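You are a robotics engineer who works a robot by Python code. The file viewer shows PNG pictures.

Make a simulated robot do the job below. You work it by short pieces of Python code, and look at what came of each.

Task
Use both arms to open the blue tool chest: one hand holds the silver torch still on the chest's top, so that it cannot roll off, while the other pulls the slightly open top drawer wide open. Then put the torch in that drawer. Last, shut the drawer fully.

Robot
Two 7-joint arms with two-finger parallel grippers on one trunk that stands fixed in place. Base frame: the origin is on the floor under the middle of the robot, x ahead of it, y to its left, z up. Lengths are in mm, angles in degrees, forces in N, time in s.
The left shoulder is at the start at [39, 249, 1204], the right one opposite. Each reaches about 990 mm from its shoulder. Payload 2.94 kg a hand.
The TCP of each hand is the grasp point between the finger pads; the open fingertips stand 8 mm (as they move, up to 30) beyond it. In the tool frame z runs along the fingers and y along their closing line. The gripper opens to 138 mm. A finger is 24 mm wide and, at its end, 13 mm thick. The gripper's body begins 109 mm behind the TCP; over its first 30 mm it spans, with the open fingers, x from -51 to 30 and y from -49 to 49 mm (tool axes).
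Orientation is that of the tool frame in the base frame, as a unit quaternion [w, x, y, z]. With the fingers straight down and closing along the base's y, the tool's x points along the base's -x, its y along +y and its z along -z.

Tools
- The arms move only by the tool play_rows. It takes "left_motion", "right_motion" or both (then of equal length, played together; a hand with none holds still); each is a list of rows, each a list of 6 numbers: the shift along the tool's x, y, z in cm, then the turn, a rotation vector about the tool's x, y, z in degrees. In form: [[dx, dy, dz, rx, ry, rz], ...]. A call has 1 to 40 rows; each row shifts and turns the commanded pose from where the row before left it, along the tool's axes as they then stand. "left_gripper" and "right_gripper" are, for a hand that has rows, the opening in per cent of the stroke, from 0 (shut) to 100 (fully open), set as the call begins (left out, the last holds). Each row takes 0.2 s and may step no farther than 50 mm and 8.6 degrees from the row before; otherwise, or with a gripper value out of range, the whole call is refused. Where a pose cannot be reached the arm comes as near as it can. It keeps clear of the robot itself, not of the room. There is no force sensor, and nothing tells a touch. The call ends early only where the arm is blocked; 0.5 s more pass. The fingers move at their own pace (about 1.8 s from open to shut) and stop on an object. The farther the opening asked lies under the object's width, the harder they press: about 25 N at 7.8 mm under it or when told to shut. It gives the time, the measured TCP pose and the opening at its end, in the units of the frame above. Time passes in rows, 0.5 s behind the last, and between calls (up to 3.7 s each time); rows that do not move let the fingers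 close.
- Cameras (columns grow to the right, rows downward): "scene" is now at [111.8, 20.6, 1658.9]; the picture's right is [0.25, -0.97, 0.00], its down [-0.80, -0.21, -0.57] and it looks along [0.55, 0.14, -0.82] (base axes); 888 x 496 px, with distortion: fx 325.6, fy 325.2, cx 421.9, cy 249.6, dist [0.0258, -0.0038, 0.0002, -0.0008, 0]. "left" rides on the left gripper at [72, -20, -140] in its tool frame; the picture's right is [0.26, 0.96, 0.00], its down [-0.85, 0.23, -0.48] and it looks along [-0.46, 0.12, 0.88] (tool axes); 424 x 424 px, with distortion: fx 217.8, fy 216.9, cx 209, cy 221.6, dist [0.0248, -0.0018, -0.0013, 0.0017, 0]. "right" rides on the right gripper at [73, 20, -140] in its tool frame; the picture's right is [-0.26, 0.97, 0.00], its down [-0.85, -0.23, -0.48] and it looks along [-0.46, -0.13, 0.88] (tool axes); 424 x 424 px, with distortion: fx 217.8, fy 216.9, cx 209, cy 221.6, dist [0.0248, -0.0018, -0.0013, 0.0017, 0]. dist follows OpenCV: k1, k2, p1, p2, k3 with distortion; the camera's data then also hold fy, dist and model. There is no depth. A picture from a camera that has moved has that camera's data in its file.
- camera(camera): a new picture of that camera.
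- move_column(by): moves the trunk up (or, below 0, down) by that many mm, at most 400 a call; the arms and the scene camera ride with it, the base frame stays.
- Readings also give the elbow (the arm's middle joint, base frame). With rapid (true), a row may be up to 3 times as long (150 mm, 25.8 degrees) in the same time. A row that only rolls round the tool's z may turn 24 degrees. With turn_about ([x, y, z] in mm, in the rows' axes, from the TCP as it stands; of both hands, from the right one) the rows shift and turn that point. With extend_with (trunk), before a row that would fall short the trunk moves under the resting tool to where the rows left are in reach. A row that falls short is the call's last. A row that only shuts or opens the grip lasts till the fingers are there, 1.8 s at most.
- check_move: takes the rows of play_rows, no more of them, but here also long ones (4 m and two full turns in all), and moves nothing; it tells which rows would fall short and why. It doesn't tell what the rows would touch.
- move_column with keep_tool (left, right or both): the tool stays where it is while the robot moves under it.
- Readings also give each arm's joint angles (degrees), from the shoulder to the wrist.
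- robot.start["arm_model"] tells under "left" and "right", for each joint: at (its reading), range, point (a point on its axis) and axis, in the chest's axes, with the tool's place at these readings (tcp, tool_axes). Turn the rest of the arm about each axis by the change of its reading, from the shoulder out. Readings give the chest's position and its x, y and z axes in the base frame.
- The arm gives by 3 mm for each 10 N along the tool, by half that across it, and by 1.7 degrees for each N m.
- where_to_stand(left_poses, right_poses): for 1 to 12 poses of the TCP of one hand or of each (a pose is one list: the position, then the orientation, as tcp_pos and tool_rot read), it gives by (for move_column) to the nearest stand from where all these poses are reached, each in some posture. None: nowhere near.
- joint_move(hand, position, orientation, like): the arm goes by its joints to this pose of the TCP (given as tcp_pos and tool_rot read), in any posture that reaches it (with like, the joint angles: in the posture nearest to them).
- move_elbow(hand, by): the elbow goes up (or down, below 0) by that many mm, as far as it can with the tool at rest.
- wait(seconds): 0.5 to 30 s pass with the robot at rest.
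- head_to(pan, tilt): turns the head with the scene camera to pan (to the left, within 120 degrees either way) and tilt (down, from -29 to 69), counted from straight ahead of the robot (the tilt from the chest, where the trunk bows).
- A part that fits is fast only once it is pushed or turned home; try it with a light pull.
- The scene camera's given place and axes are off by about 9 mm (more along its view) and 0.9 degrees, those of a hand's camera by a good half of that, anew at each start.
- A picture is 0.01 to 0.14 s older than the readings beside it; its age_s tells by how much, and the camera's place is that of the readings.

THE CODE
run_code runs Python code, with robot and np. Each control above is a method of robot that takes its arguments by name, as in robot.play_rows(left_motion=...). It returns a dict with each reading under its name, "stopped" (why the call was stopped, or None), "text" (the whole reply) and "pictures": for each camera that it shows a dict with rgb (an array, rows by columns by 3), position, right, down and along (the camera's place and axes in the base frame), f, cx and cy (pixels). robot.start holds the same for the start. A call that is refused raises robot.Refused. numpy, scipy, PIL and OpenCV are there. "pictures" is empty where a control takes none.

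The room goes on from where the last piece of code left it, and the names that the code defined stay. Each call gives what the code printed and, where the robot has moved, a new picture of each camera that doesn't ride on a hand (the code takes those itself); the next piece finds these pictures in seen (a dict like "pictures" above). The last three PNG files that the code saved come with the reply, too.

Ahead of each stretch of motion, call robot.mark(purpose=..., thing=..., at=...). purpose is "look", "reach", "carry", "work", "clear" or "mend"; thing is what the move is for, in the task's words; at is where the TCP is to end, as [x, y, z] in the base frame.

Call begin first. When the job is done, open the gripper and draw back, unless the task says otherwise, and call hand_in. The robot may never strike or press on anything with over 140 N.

Request:
begin()

```text
The code runs in /workdir/runs/start0.
time_s: 0.0
left_tcp_pos: [483.5, 515.4, 1278.0]
left_tool_rot: [0.0, 0.0, 1.0, 0.0]
left_grip_width: 137.9
left_joint angles: [-15.9, 134.7, 33.1, 83.7, 132.1, -99.1, 13.5]
left_elbow: [137.4, 508.5, 1460.8]
right_tcp_pos: [508.4, 45.2, 1215.8]
right_tool_rot: [-0.001, 0.0, 1.0, 0.002]
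right_grip_width: 137.8
right_joint angles: [114.7, 35.6, -72.5, 74.2, -67.8, 102.0, -113.7]
right_elbow: [408.7, -277.1, 1388.7]
trunk travel left (down, up): [-375.0, 359.0]
chest position: [24.2, 1.3, 1204.7]
chest axes: [[0.9975, 0.0, -0.0701], [0.0, 1.0, -0.0004], [0.0701, 0.0004, 0.9975]]
head pan, tilt: [14.7, 55.4]
at 0 s; pictures: scene
```

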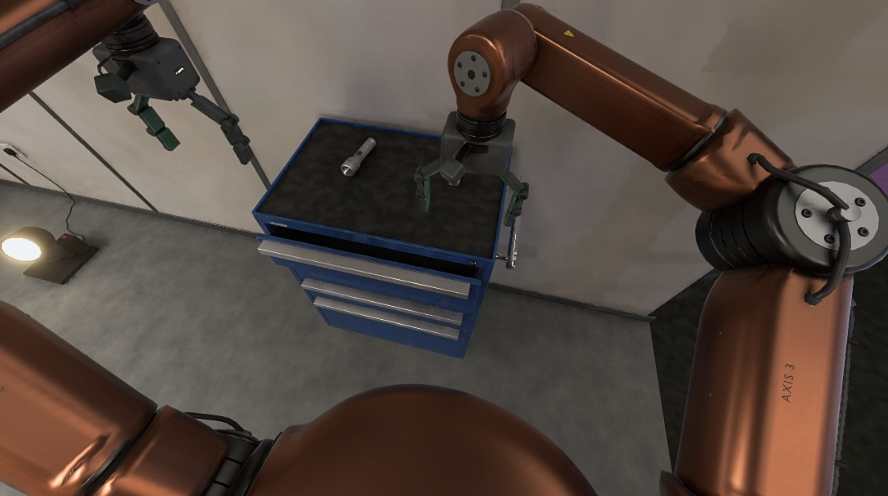

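```python
import numpy as np, cv2, json
from PIL import Image
print({k:(v if k not in('pictures',) else None) for k,v in robot.start.items()})
P0={}
for c in ['scene','left','right']:
    r=robot.camera(camera=c)
    p=r['pictures'][c]
    P0[c]=p
    print(c,{k:v for k,v in p.items() if k!='rgb'})
    im=Image.fromarray(p['rgb'])
    im=im.resize((im.width*2,im.height*2),Image.LANCZOS)
    im.save(f'{c}0.png')
```

```text
{'stopped': None, 'text': 'time_s: 0.0\nleft_tcp_pos: [483.5, 515.4, 1278.0]\nleft_tool_rot: [0.0, 0.0, 1.0, 0.0]\nleft_grip_width: 137.9\nleft_joint angles: [-15.9, 134.7, 33.1, 83.7, 132.1, -99.1, 13.5]\nleft_elbow: [137.4, 508.5, 1460.8]\nright_tcp_pos: [508.4, 45.2, 1215.8]\nright_tool_rot: [-0.001, 0.0, 1.0, 0.002]\nright_grip_width: 137.8\nright_joint angles: [114.7, 35.6, -72.5, 74.2, -67.8, 102.0, -113.7]\nright_elbow: [408.7, -277.1, 1388.7]\ntrunk travel left (down, up): [-375.0, 359.0]\nchest position: [24.2, 1.3, 1204.7]\nchest axes: [[0.9975, 0.0, -0.0701], [0.0, 1.0, -0.0004], [0.0701, 0.0004, 0.9975]]\nhead pan, tilt: [14.7, 55.4]', 'time_s': 0.0, 'left_tcp_pos': [483.5, 515.4, 1278.0], 'left_tool_rot': [0.0, 0.0, 1.0, 0.0], 'left_grip_width': 137.9, 'left_joint angles': [-15.9, 134.7, 33.1, 83.7, 132.1, -99.1, 13.5], 'left_elbow': [137.4, 508.5, 1460.8], 'right_tcp_pos': [508.4, 45.2, 1215.8], 'right_tool_rot': [-0.001, 0.0, 1.0, 0.002], 'right_grip_width': 137.8, 'right_joint angles': [114.7, 35.6, -72.5, 74.2, -67.8, 102.0, -113.7], 'right_elbow': [408.7, -277.1, 1388.7], 'trunk travel left (down, up)': [-375.0, 359.0], 'chest position': [24.2, 1.3, 1204.7], 'chest axes': [[0.9975, 0.0, -0.0701], [0.0, 1.0, -0.0004], [0.0701, 0.0004, 0.9975]], 'head pan, tilt': [14.7, 55.4], 'pictures': None, 'arm_model': {'left': {'at': [-15.89, 134.68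, 33.09, 83.72, 132.12, -99.11, 13.51], 'range': [[-66.0, 170.0], [-23.0, 147.0], [-147.0, 147.0], [2.0, 144.0], [-164.0, 164.0], [-115.0, 115.0], [-172.0, 172.0]], 'point': [[19.6, 174.5, 0.1], [13.6, 248.2, 1.0], [27.8, 328.6, 78.1], [90.6, 506.4, 262.8], [196.0, 504.6, 308.9], [433.7, 514.1, 363.0], [437.5, 514.2, 308.2]], 'axis': [[0.0001, -0.9552, -0.2959], [0.9619, 0.081, -0.2613], [-0.1262, -0.7161, -0.6866], [0.3217, 0.6251, -0.7111], [-0.9466, 0.2304, -0.2257], [-0.2327, -0.9724, -0.0169], [-0.0706, -0.0005, 0.9975]], 'slides': [False, False, False, False, False, False, False], 'tcp': [451.8, 514.3, 106.7], 'tool_axes': [[-0.9975, -0.0004, -0.0706], [-0.0004, 1.0, 0.0004], [0.0706, 0.0005, -0.9975]]}, 'right': {'at': [114.68, 35.61, -72.55, 74.2, -67.84, 102.0, -113.69], 'range': [[-66.0, 170.0], [-23.0, 147.0], [-147.0, 147.0], [2.0, 144.0], [-164.0, 164.0], [-115.0, 115.0], [-172.0, 172.0]], 'point': [[19.6, -175.4, 0.0], [39.4, -240.2, 29.6], [136.3, -260.9, 82.6], [366.9, -278.3, 209.9], [433.7, -193.5, 249.6], [462.6, 43.2, 301.4], [466.4, 43.4, 246.5]], 'axis': [[-0.0001, -0.9554, 0.2952], [0.4178, -0.2682, -0.8681], [0.862, -0.185, 0.472], [-0.4847, -0.0277, 0.8743], [0.3777, 0.8949, 0.2378], [-0.9135, 0.4021, -0.0622], [0.0694, 0.0034, -0.9976]], 'slides': [False, False, False, False, False, False, False], 'tcp': [480.4, 44.1, 45.0], 'tool_axes': [[-0.9976, 0.0004, -0.0694], [0.0001, 1.0, 0.0034], [0.0694, 0.0034, -0.9976]]}}}
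scene {'position': array([ 111.8,   20.6, 1658.9]), 'right': array([ 2.536e-01, -9.673e-01,  3.000e-04]), 'down': array([-0.7967, -0.209 , -0.5672]), 'along': array([ 0.5487,  0.1436, -0.8236]), 'f': 325.6, 'cx': 421.9, 'cy': 249.6, 'fy': 325.2, 'dist': array([ 0.0258, -0.0038,  0.0002, -0.0008,  0.    ]), 'model': 'radial', 'age_s': 0.025}
left {'position': array([ 411.3,  497.1, 1418.2]), 'right': array([-0.2628,  0.9649, -0.0012]), 'down': array([0.8477, 0.2315, 0.4774]), 'along': array([ 0.4609,  0.1245, -0.8787]), 'f': 217.8, 'cx': 209.0, 'cy': 221.6, 'fy': 216.9, 'dist': array([ 0.0248, -0.0018, -0.0013,  0.0017,  0.    ]), 'model': 'radial', 'age_s': 0.053}
right {'position': array([ 436.5,   64.3, 1354.8]), 'right': array([0.263 , 0.9648, 0.0025]), 'down': array([ 0.8495, -0.2328,  0.4735]), 'along': array([ 0.4574, -0.1224, -0.8808]), 'f': 217.8, 'cx': 209.0, 'cy': 221.6, 'fy': 216.9, 'dist': array([ 0.0248, -0.0018, -0.0013,  0.0017,  0.    ]), 'model': 'radial', 'age_s': 0.04}
at 0 s; pictures: scene0.png, left0.png, right0.png
```

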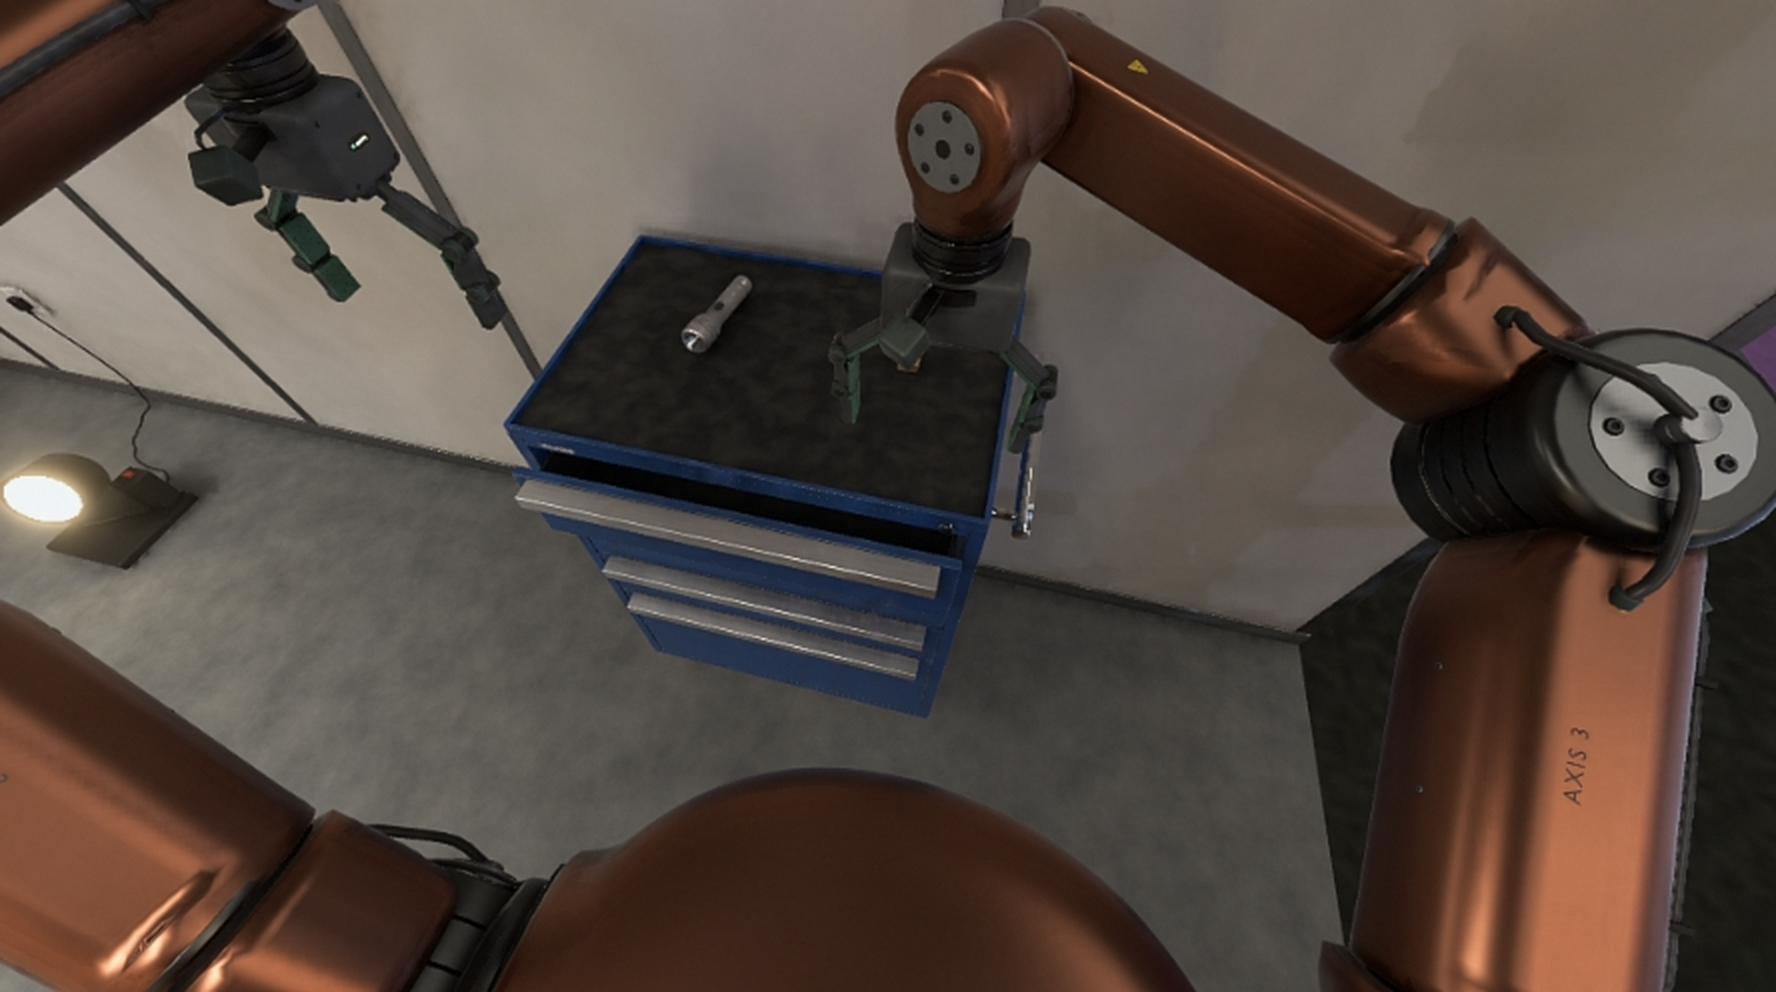

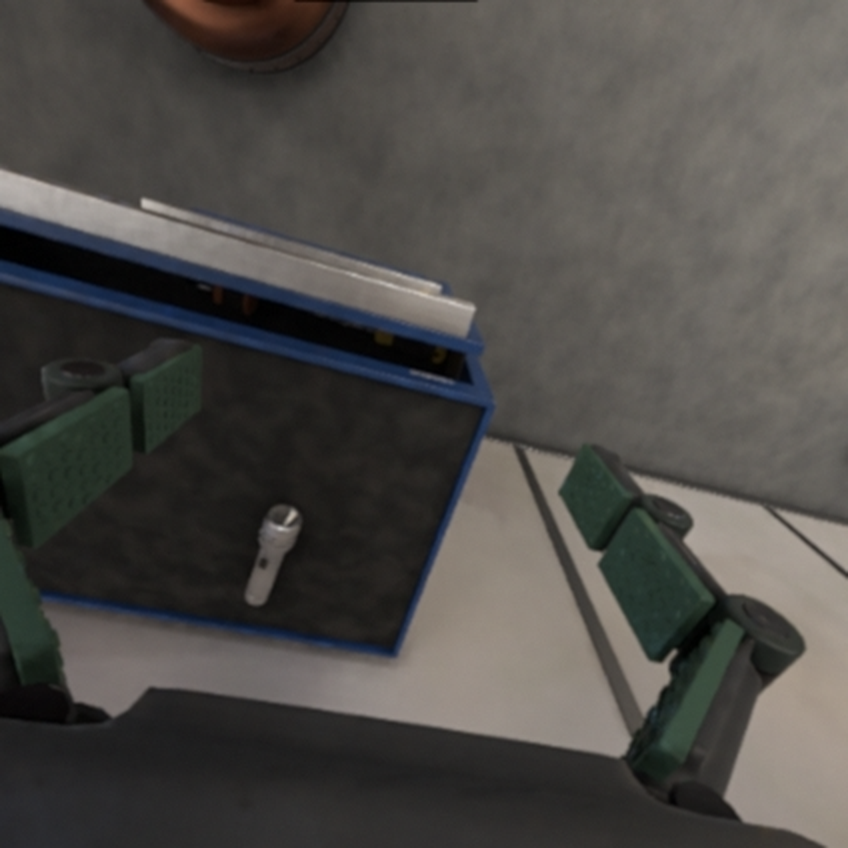

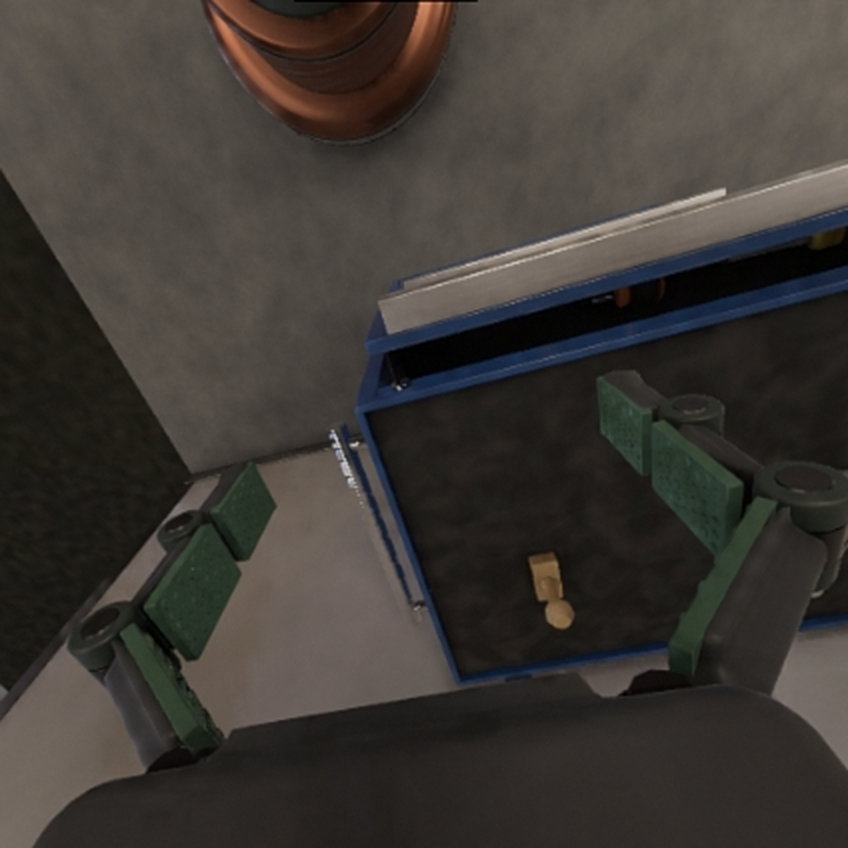

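```python
from PIL import ImageDraw
def crop(p,x0,y0,x1,y1,s,name,gain=1.0,grid=10,pts=None,gamma=1.0):
    a=p['rgb'].astype(float)/255
    a=np.clip(a*gain,0,1)**gamma
    a=(a*255).astype(np.uint8)
    M=np.array([[s,0,-(x0-0.5)*s-0.5],[0,s,-(y0-0.5)*s-0.5]],float)
    W,H=int((x1-x0)*s),int((y1-y0)*s)
    b=cv2.warpAffine(a,M,(W,H),flags=cv2.INTER_CUBIC)
    im=Image.fromarray(b);d=ImageDraw.Draw(im)
    X=lambda u:(u-x0+0.5)*s-0.5
    Y=lambda v:(v-y0+0.5)*s-0.5
    if grid:
        for u in range((x0//grid+1)*grid,x1,grid):
            d.line([(X(u),0),(X(u),8)],fill=(255,255,0)); d.text((X(u)+2,8),str(u),fill=(255,255,0))
            for v in range((y0//grid+1)*grid,y1,grid):
                d.point((X(u),Y(v)),fill=(255,255,0));d.point((X(u)+1,Y(v)),fill=(255,255,0));d.point((X(u),Y(v)+1),fill=(255,255,0))
        for v in range((y0//grid+1)*grid,y1,grid):
            d.line([(0,Y(v)),(8,Y(v))],fill=(255,255,0)); d.text((10,Y(v)-4),str(v),fill=(255,255,0))
    if pts is not None:
        for q in pts:
            u,v=X(q[0]),Y(q[1]); d.ellipse([u-2,v-2,u+2,v+2],outline=(255,0,0))
    im.save(name)
def K(p): return np.array([[p['f'],0,p['cx']],[0,p.get('fy',p['f']),p['cy']],[0,0,1.]])
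def Rc(p):
    R=np.array([p['right'],p['down'],p['along']]).T
    U,_,Vt=np.linalg.svd(R);return U@Vt
def ray(p,uv):
    n=cv2.undistortPoints(np.array([[uv]],float),K(p),np.array(p['dist'],float))[0,0]
    d=Rc(p)@np.array([n[0],n[1],1]);return np.array(p['position'],float),d/np.linalg.norm(d)
def proj(p,X):
    X=np.atleast_2d(np.array(X,float))
    c=(X-p['position'])@Rc(p)
    uv,_=cv2.projectPoints(c,np.zeros(3),np.zeros(3),K(p),np.array(p['dist'],float))
    return uv[:,0]
def tri(obs):
    A=np.zeros((3,3));b=np.zeros(3)
    for p,uv in obs:
        o,d=ray(p,uv);M=np.eye(3)-np.outer(d,d);A+=M;b+=M@o
    X=np.linalg.solve(A,b)
    return X.round(1),[ (proj(p,X)[0]-uv).round(1) for p,uv in obs]
def onz(p,uv,z):
    o,d=ray(p,uv);return (o+d*(z-o[2])/d[2]).round(1)
def onx(p,uv,x):
    o,d=ray(p,uv);return (o+d*(x-o[0])/d[0]).round(1)
crop(P0['scene'],240,105,400,290,7,'a.png',gamma=0.7)
crop(P0['scene'],400,190,540,370,7,'b.png',gamma=0.7)
crop(P0['left'],60,85,270,340,5,'c.png',gamma=0.7)
```

```text
at 0 s; pictures: a.png, b.png, c.png
```

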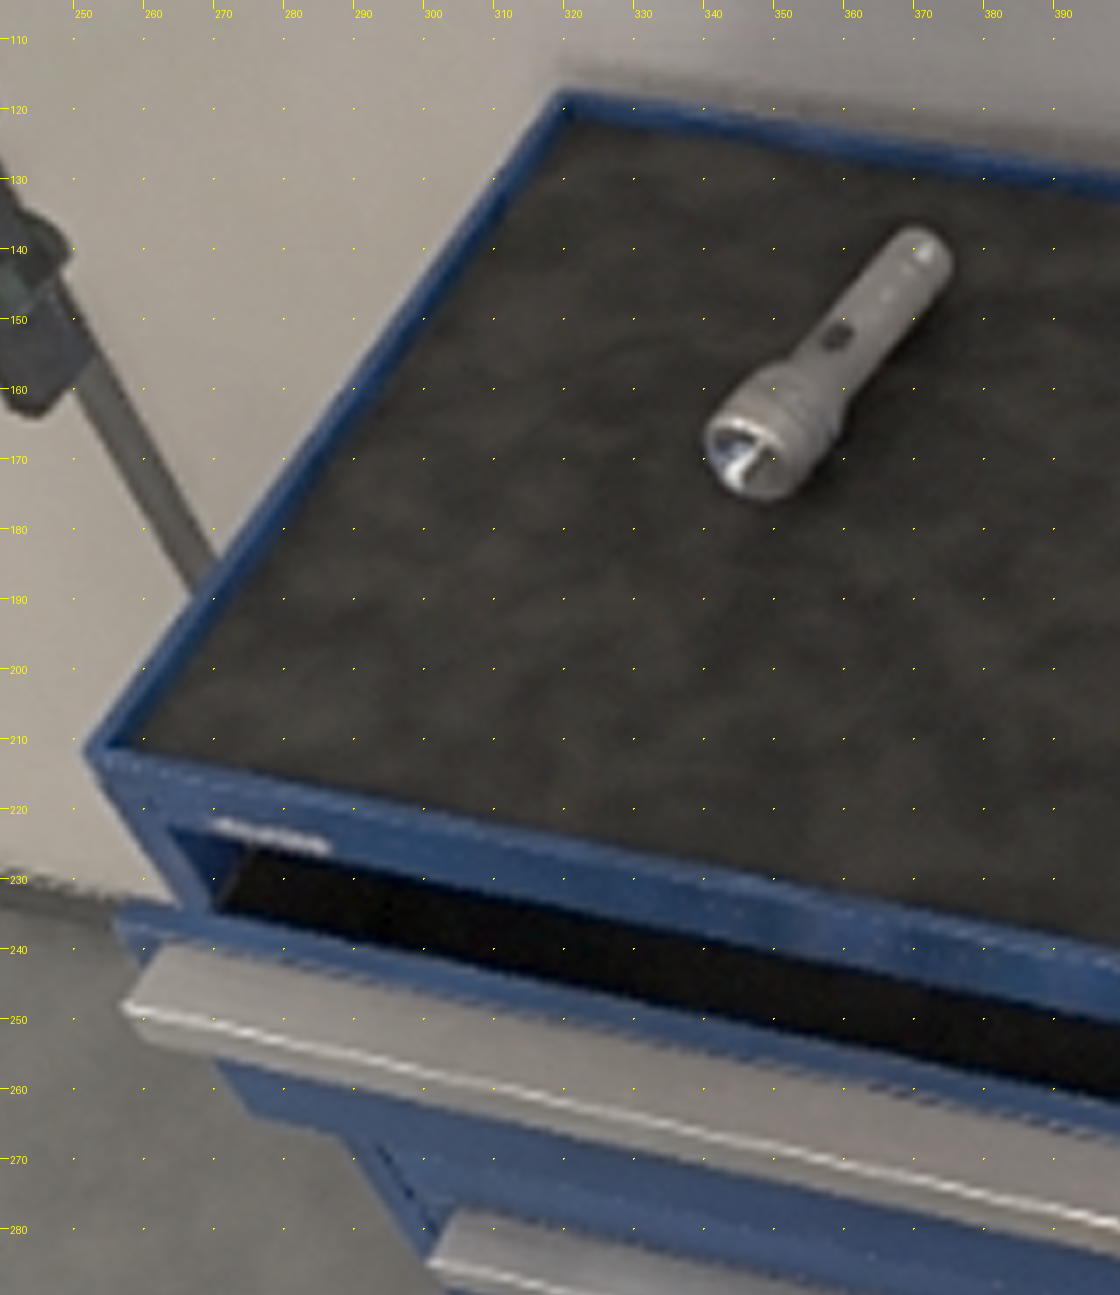

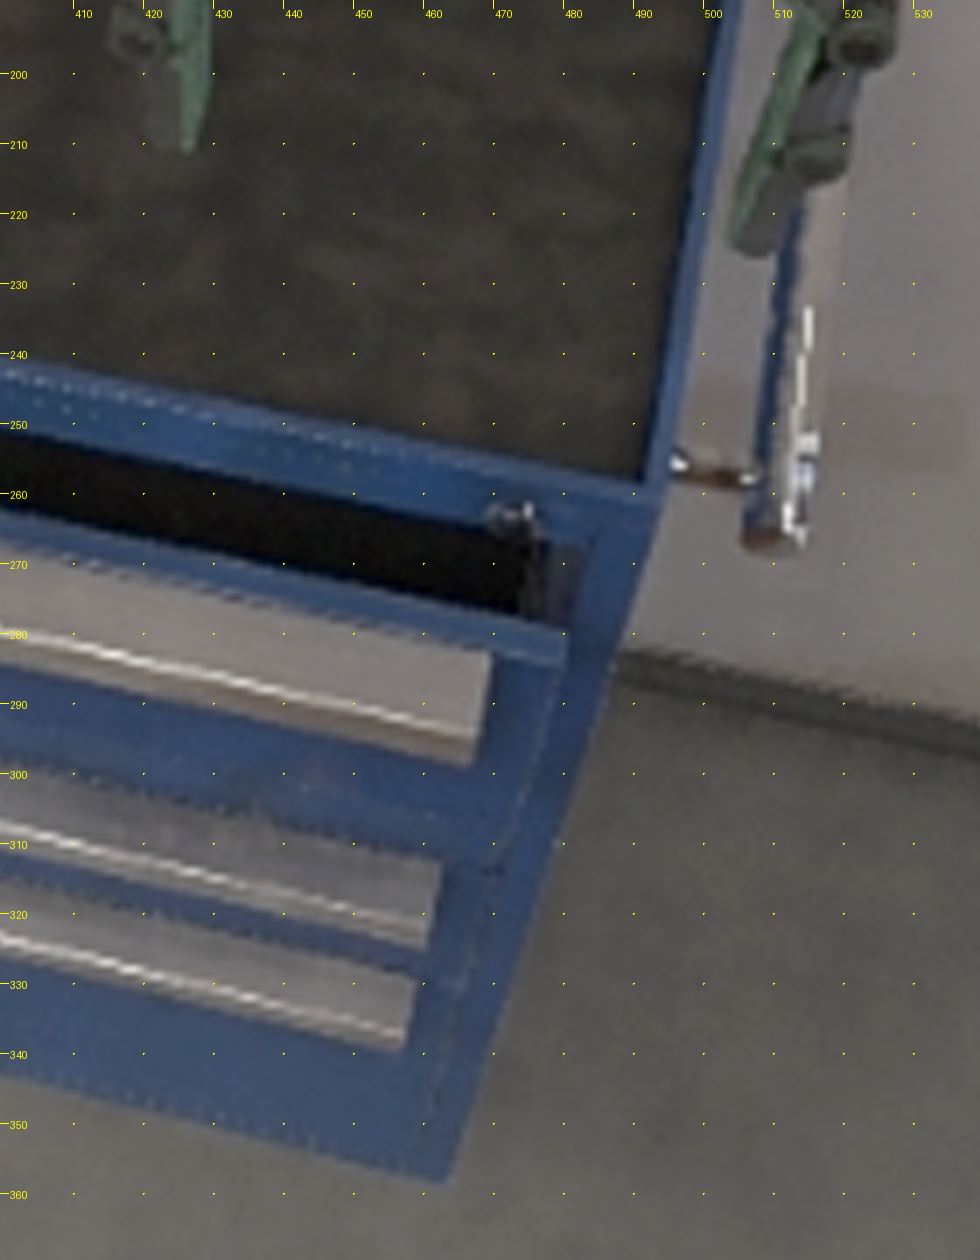

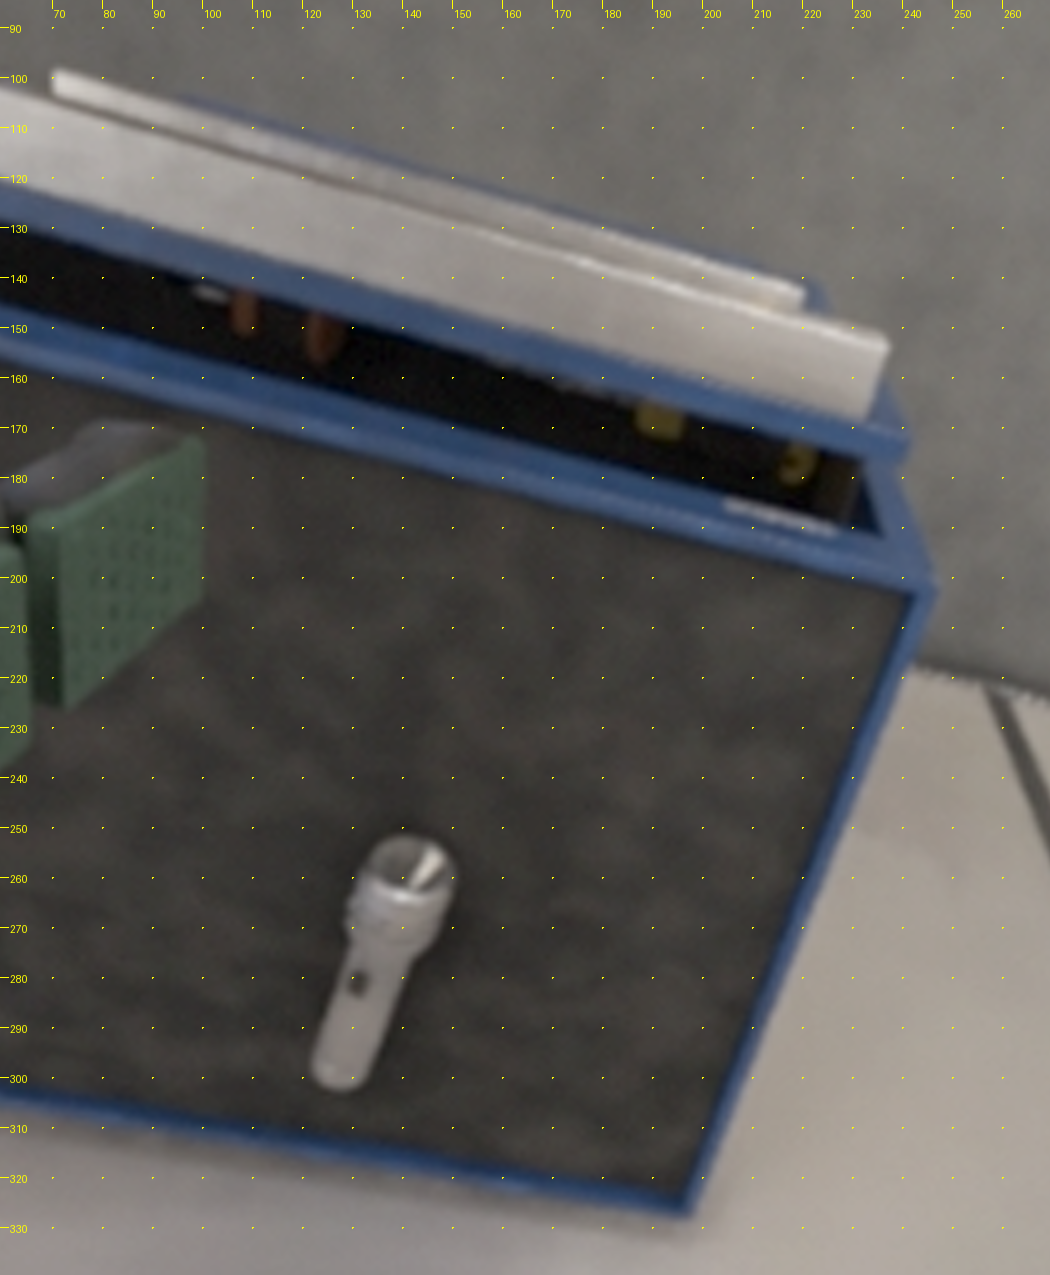

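```python
crop(P0['right'],150,120,310,350,6,'a.png',gamma=0.7)
crop(P0['right'],270,60,424,200,7,'b.png',gamma=0.6)
crop(P0['left'],100,235,170,315,12,'c.png',gamma=0.8)
```

```text
at 0 s; pictures: a.png, b.png, c.png
```

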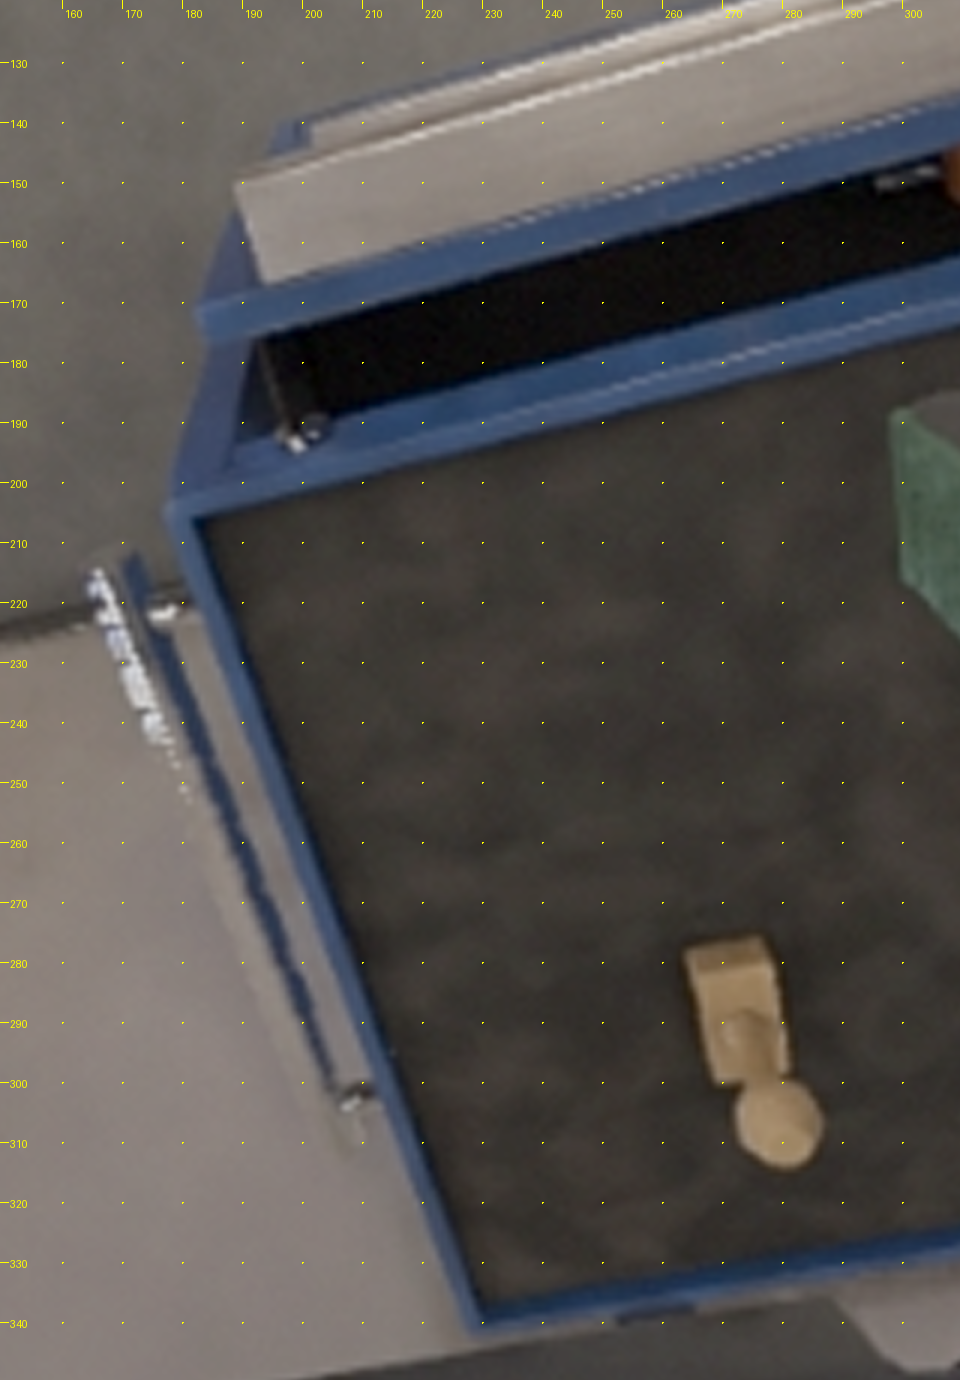

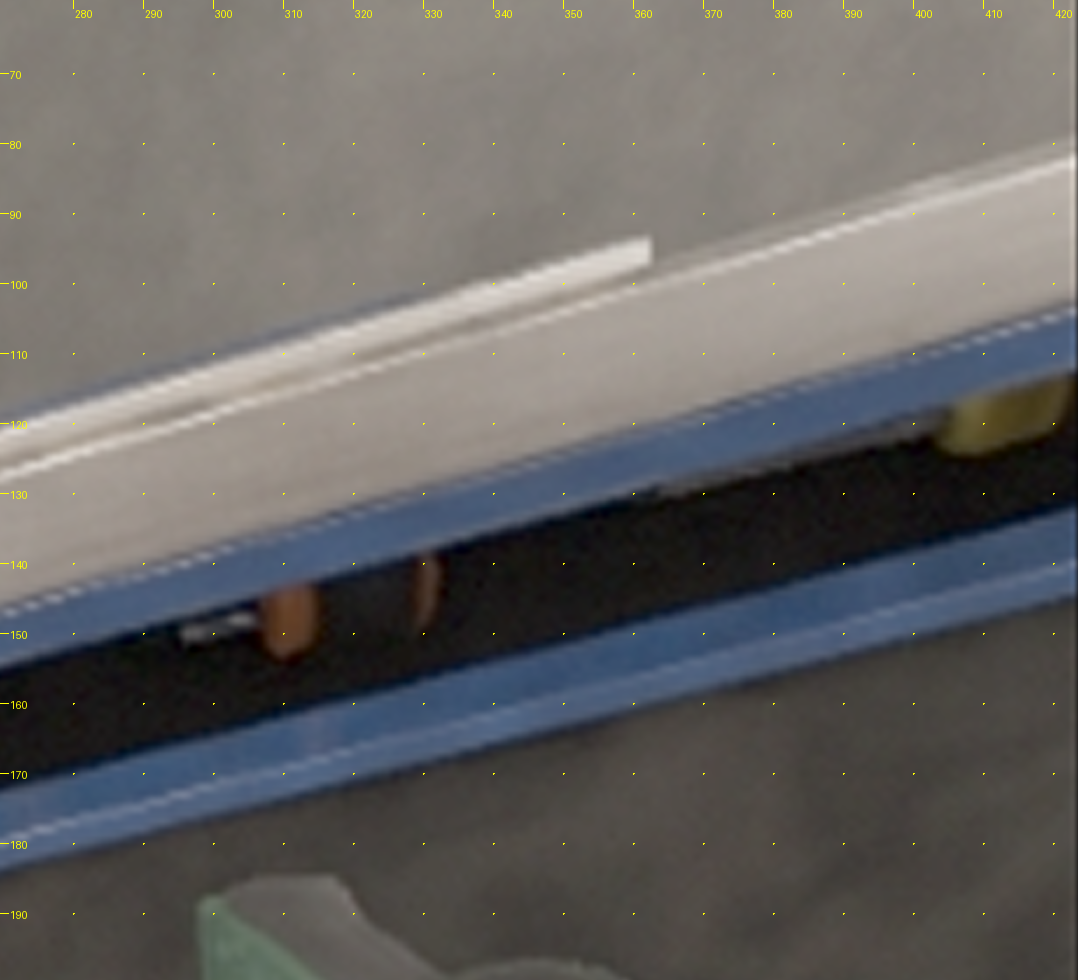

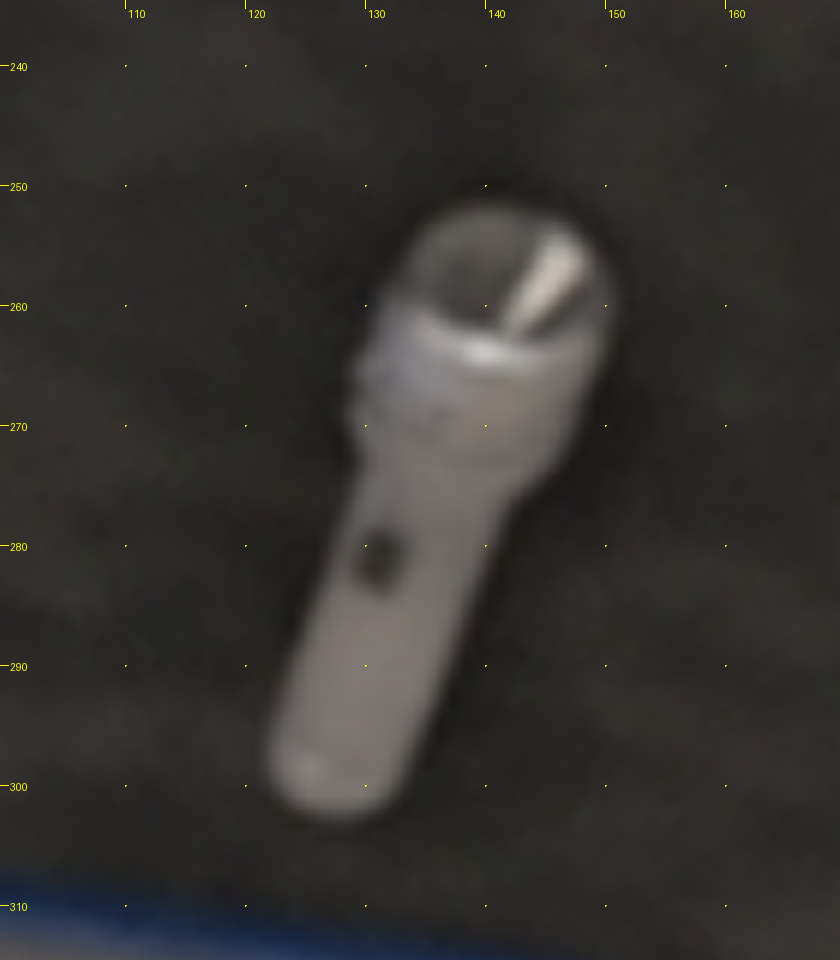

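```python
S,L,R=P0['scene'],P0['left'],P0['right']
F={
'top FL':[(S,(251.3,211.3)),(L,(247,202.5))],
'top BL':[(S,(319.3,117.3)),(L,(197.8,328))],
'top FR':[(S,(494.3,261.3)),(R,(177,204))],
'hdl FL':[(S,(257,248.3)),(L,(237.3,153.3))],
'hdl BL':[(S,(262.5,239.3)),(L,(232.8,168.5))],
'hdl FR':[(S,(467.7,295)),(R,(188.5,150.3))],
'hdl BR':[(S,(469.8,282.7)),(R,(193.8,167))],
'drw BL':[(S,(257,233)),(L,(240,177))],
'drw FR':[(S,(479.7,284.3)),(R,(182,171.5))],
'drw BR':[(S,(480.3,280)),(R,(183.7,177.5))],
'button':[(S,(359.2,152.4)),(L,(131.2,281.3))],
'lens':[(S,(346.6,170.3)),(L,(141.6,257.7))],
'tail':[(S,(370.8,141.3)),(L,(127.5,298.3))],
'orange1':[(L,(108.3,148)),(R,(311,148.5))],
'yellow':[(L,(191.5,169)),(R,(412,119.5))],
'lock':[(S,(473,263.5)),(R,(200.5,192))],
'h2 FL':[(S,(301,284.7)),(L,(220.5,143.2))],
'h2 FR':[(S,(460.7,322.7)),(R,(201,140.5))],
}
for k,v in F.items(): print(k,*tri(v))
```

```text
top FL [576.  629.6 970.9] [array([ 0.2, -0.2]), array([ 0.3, -0.3])]
top BL [1011.4  623.9  982.8] [array([0. , 0.1]), array([-0. ,  0.1])]
top FR [588.3 -43.1 959.1] [array([-0.7,  0.3]), array([-0.7,  0.8])]
hdl FL [488.3 580.8 929.5] [array([-0.1,  0.1]), array([-0.1,  0.1])]
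hdl BL [521.3 582.8 928.1] [array([ 0.3, -0.2]), array([ 0.3, -0.3])]
hdl FR [503.1   4.2 911.5] [array([-0.6,  0.1]), array([-0.7,  0.4])]
hdl BR [535.7   5.4 918. ] [array([-0.6,  0.1]), array([-0.7,  0.5])]
drw BL [533.8 603.7 934.5] [array([ 0.4, -0.3]), array([ 0.4, -0.4])]
drw FR [538.5 -20.4 916.3] [array([-0.5,  0.1]), array([-0.5,  0.4])]
drw BR [550.7 -20.2 918. ] [array([-0.4,  0.1]), array([-0.3,  0.3])]
button [ 846.7  410.9 1005.7] [array([-0. ,  0.2]), array([-0.1,  0.2])]
lens [774.5 425.1 994. ] [array([-0. ,  0.1]), array([-0.1,  0.1])]
tail [927.5 404.4 989.8] [array([ 0. , -0.3]), array([ 0.1, -0.3])]
orange1 [584.5 269.6 823.8] [array([-0.2,  1.3]), array([-0.2, -1.5])]
yellow [585.7 491.5 808. ] [array([-0.4,  1.5]), array([-0.1, -2. ])]
lock [583.1   6.9 937.6] [array([-0.3,  0.1]), array([-0.3,  0.3])]
h2 FL [518.4 558.8 670.5] [array([-1.7,  1.3]), array([-1.6,  1.5])]
h2 FR [522.   10.2 680. ] [array([-2.8, -0.2]), array([-2.7,  1.3])]
at 0 s; pictures: none, as the robot has not moved
```

```python
crop(S,130,90,270,180,8,'a.png',gamma=0.7)
crop(S,405,140,540,235,8,'b.png',gamma=0.7)
crop(S,285,255,480,365,6,'c.png',gamma=0.7)
```

```text
at 0 s; pictures: a.png, b.png, c.png
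```

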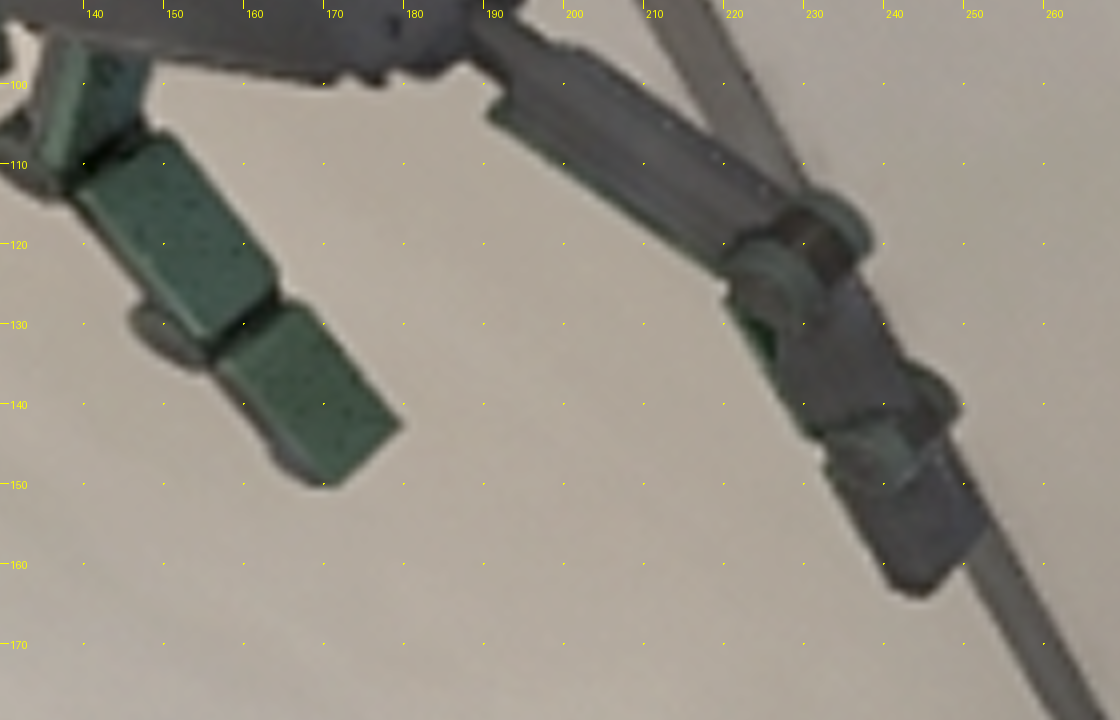

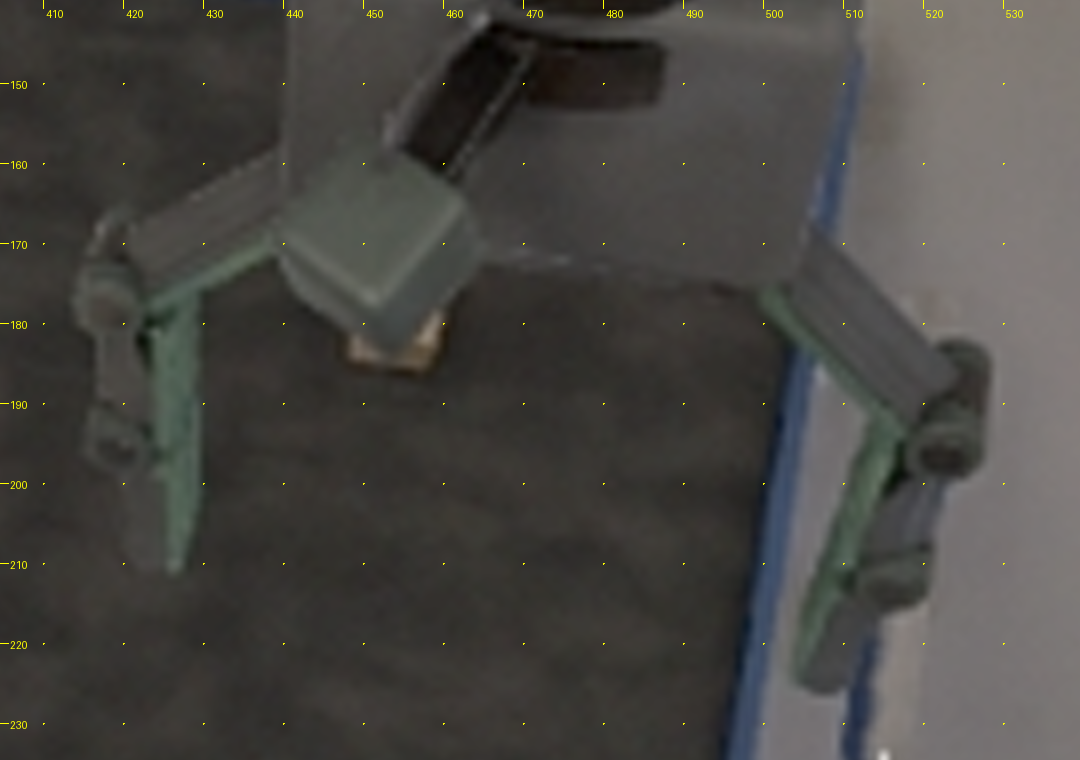

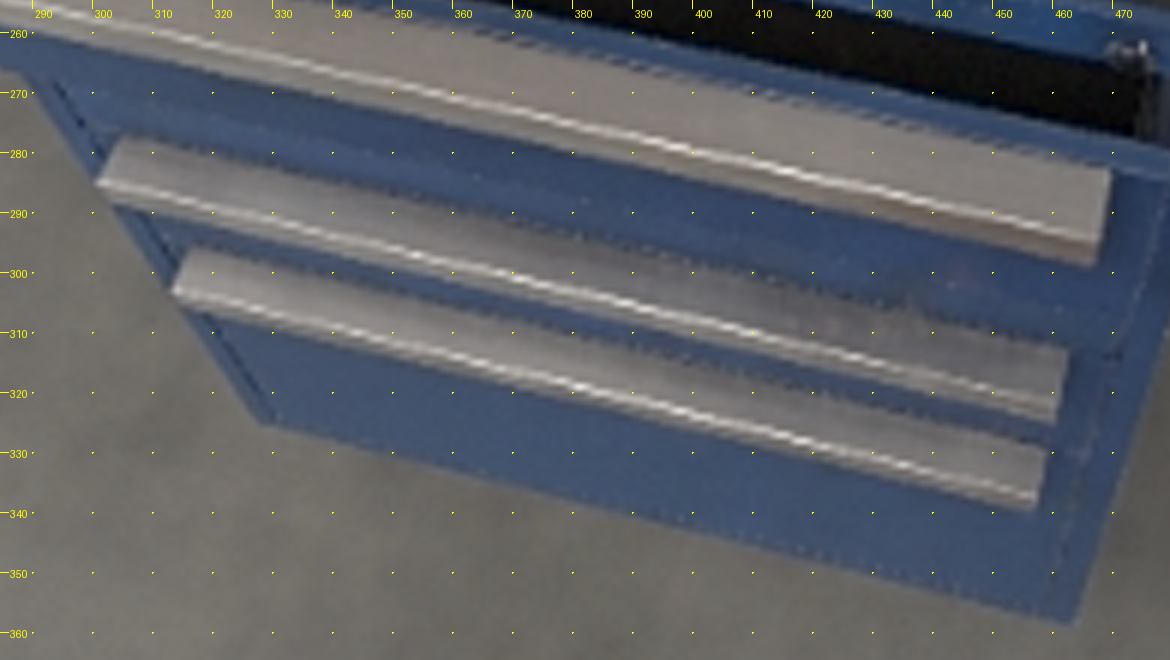

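```python
def two(p,b1,b2,s,name,**k):
    crop(p,*b1,s,'t1.png',**k);crop(p,*b2,s,'t2.png',**k)
    a,b=Image.open('t1.png'),Image.open('t2.png')
    im=Image.new('RGB',(a.width+b.width,max(a.height,b.height)));im.paste(a,(0,0));im.paste(b,(a.width,0));im.save(name)
two(L,(0,160,110,280),(270,215,380,335),7,'a.png',gamma=0.7)
two(R,(60,220,150,340),(290,175,390,295),7,'b.png',gamma=0.7)
import os
os.remove('t1.png');os.remove('t2.png')
```

```text
at 0 s; pictures: a.png, b.png
```

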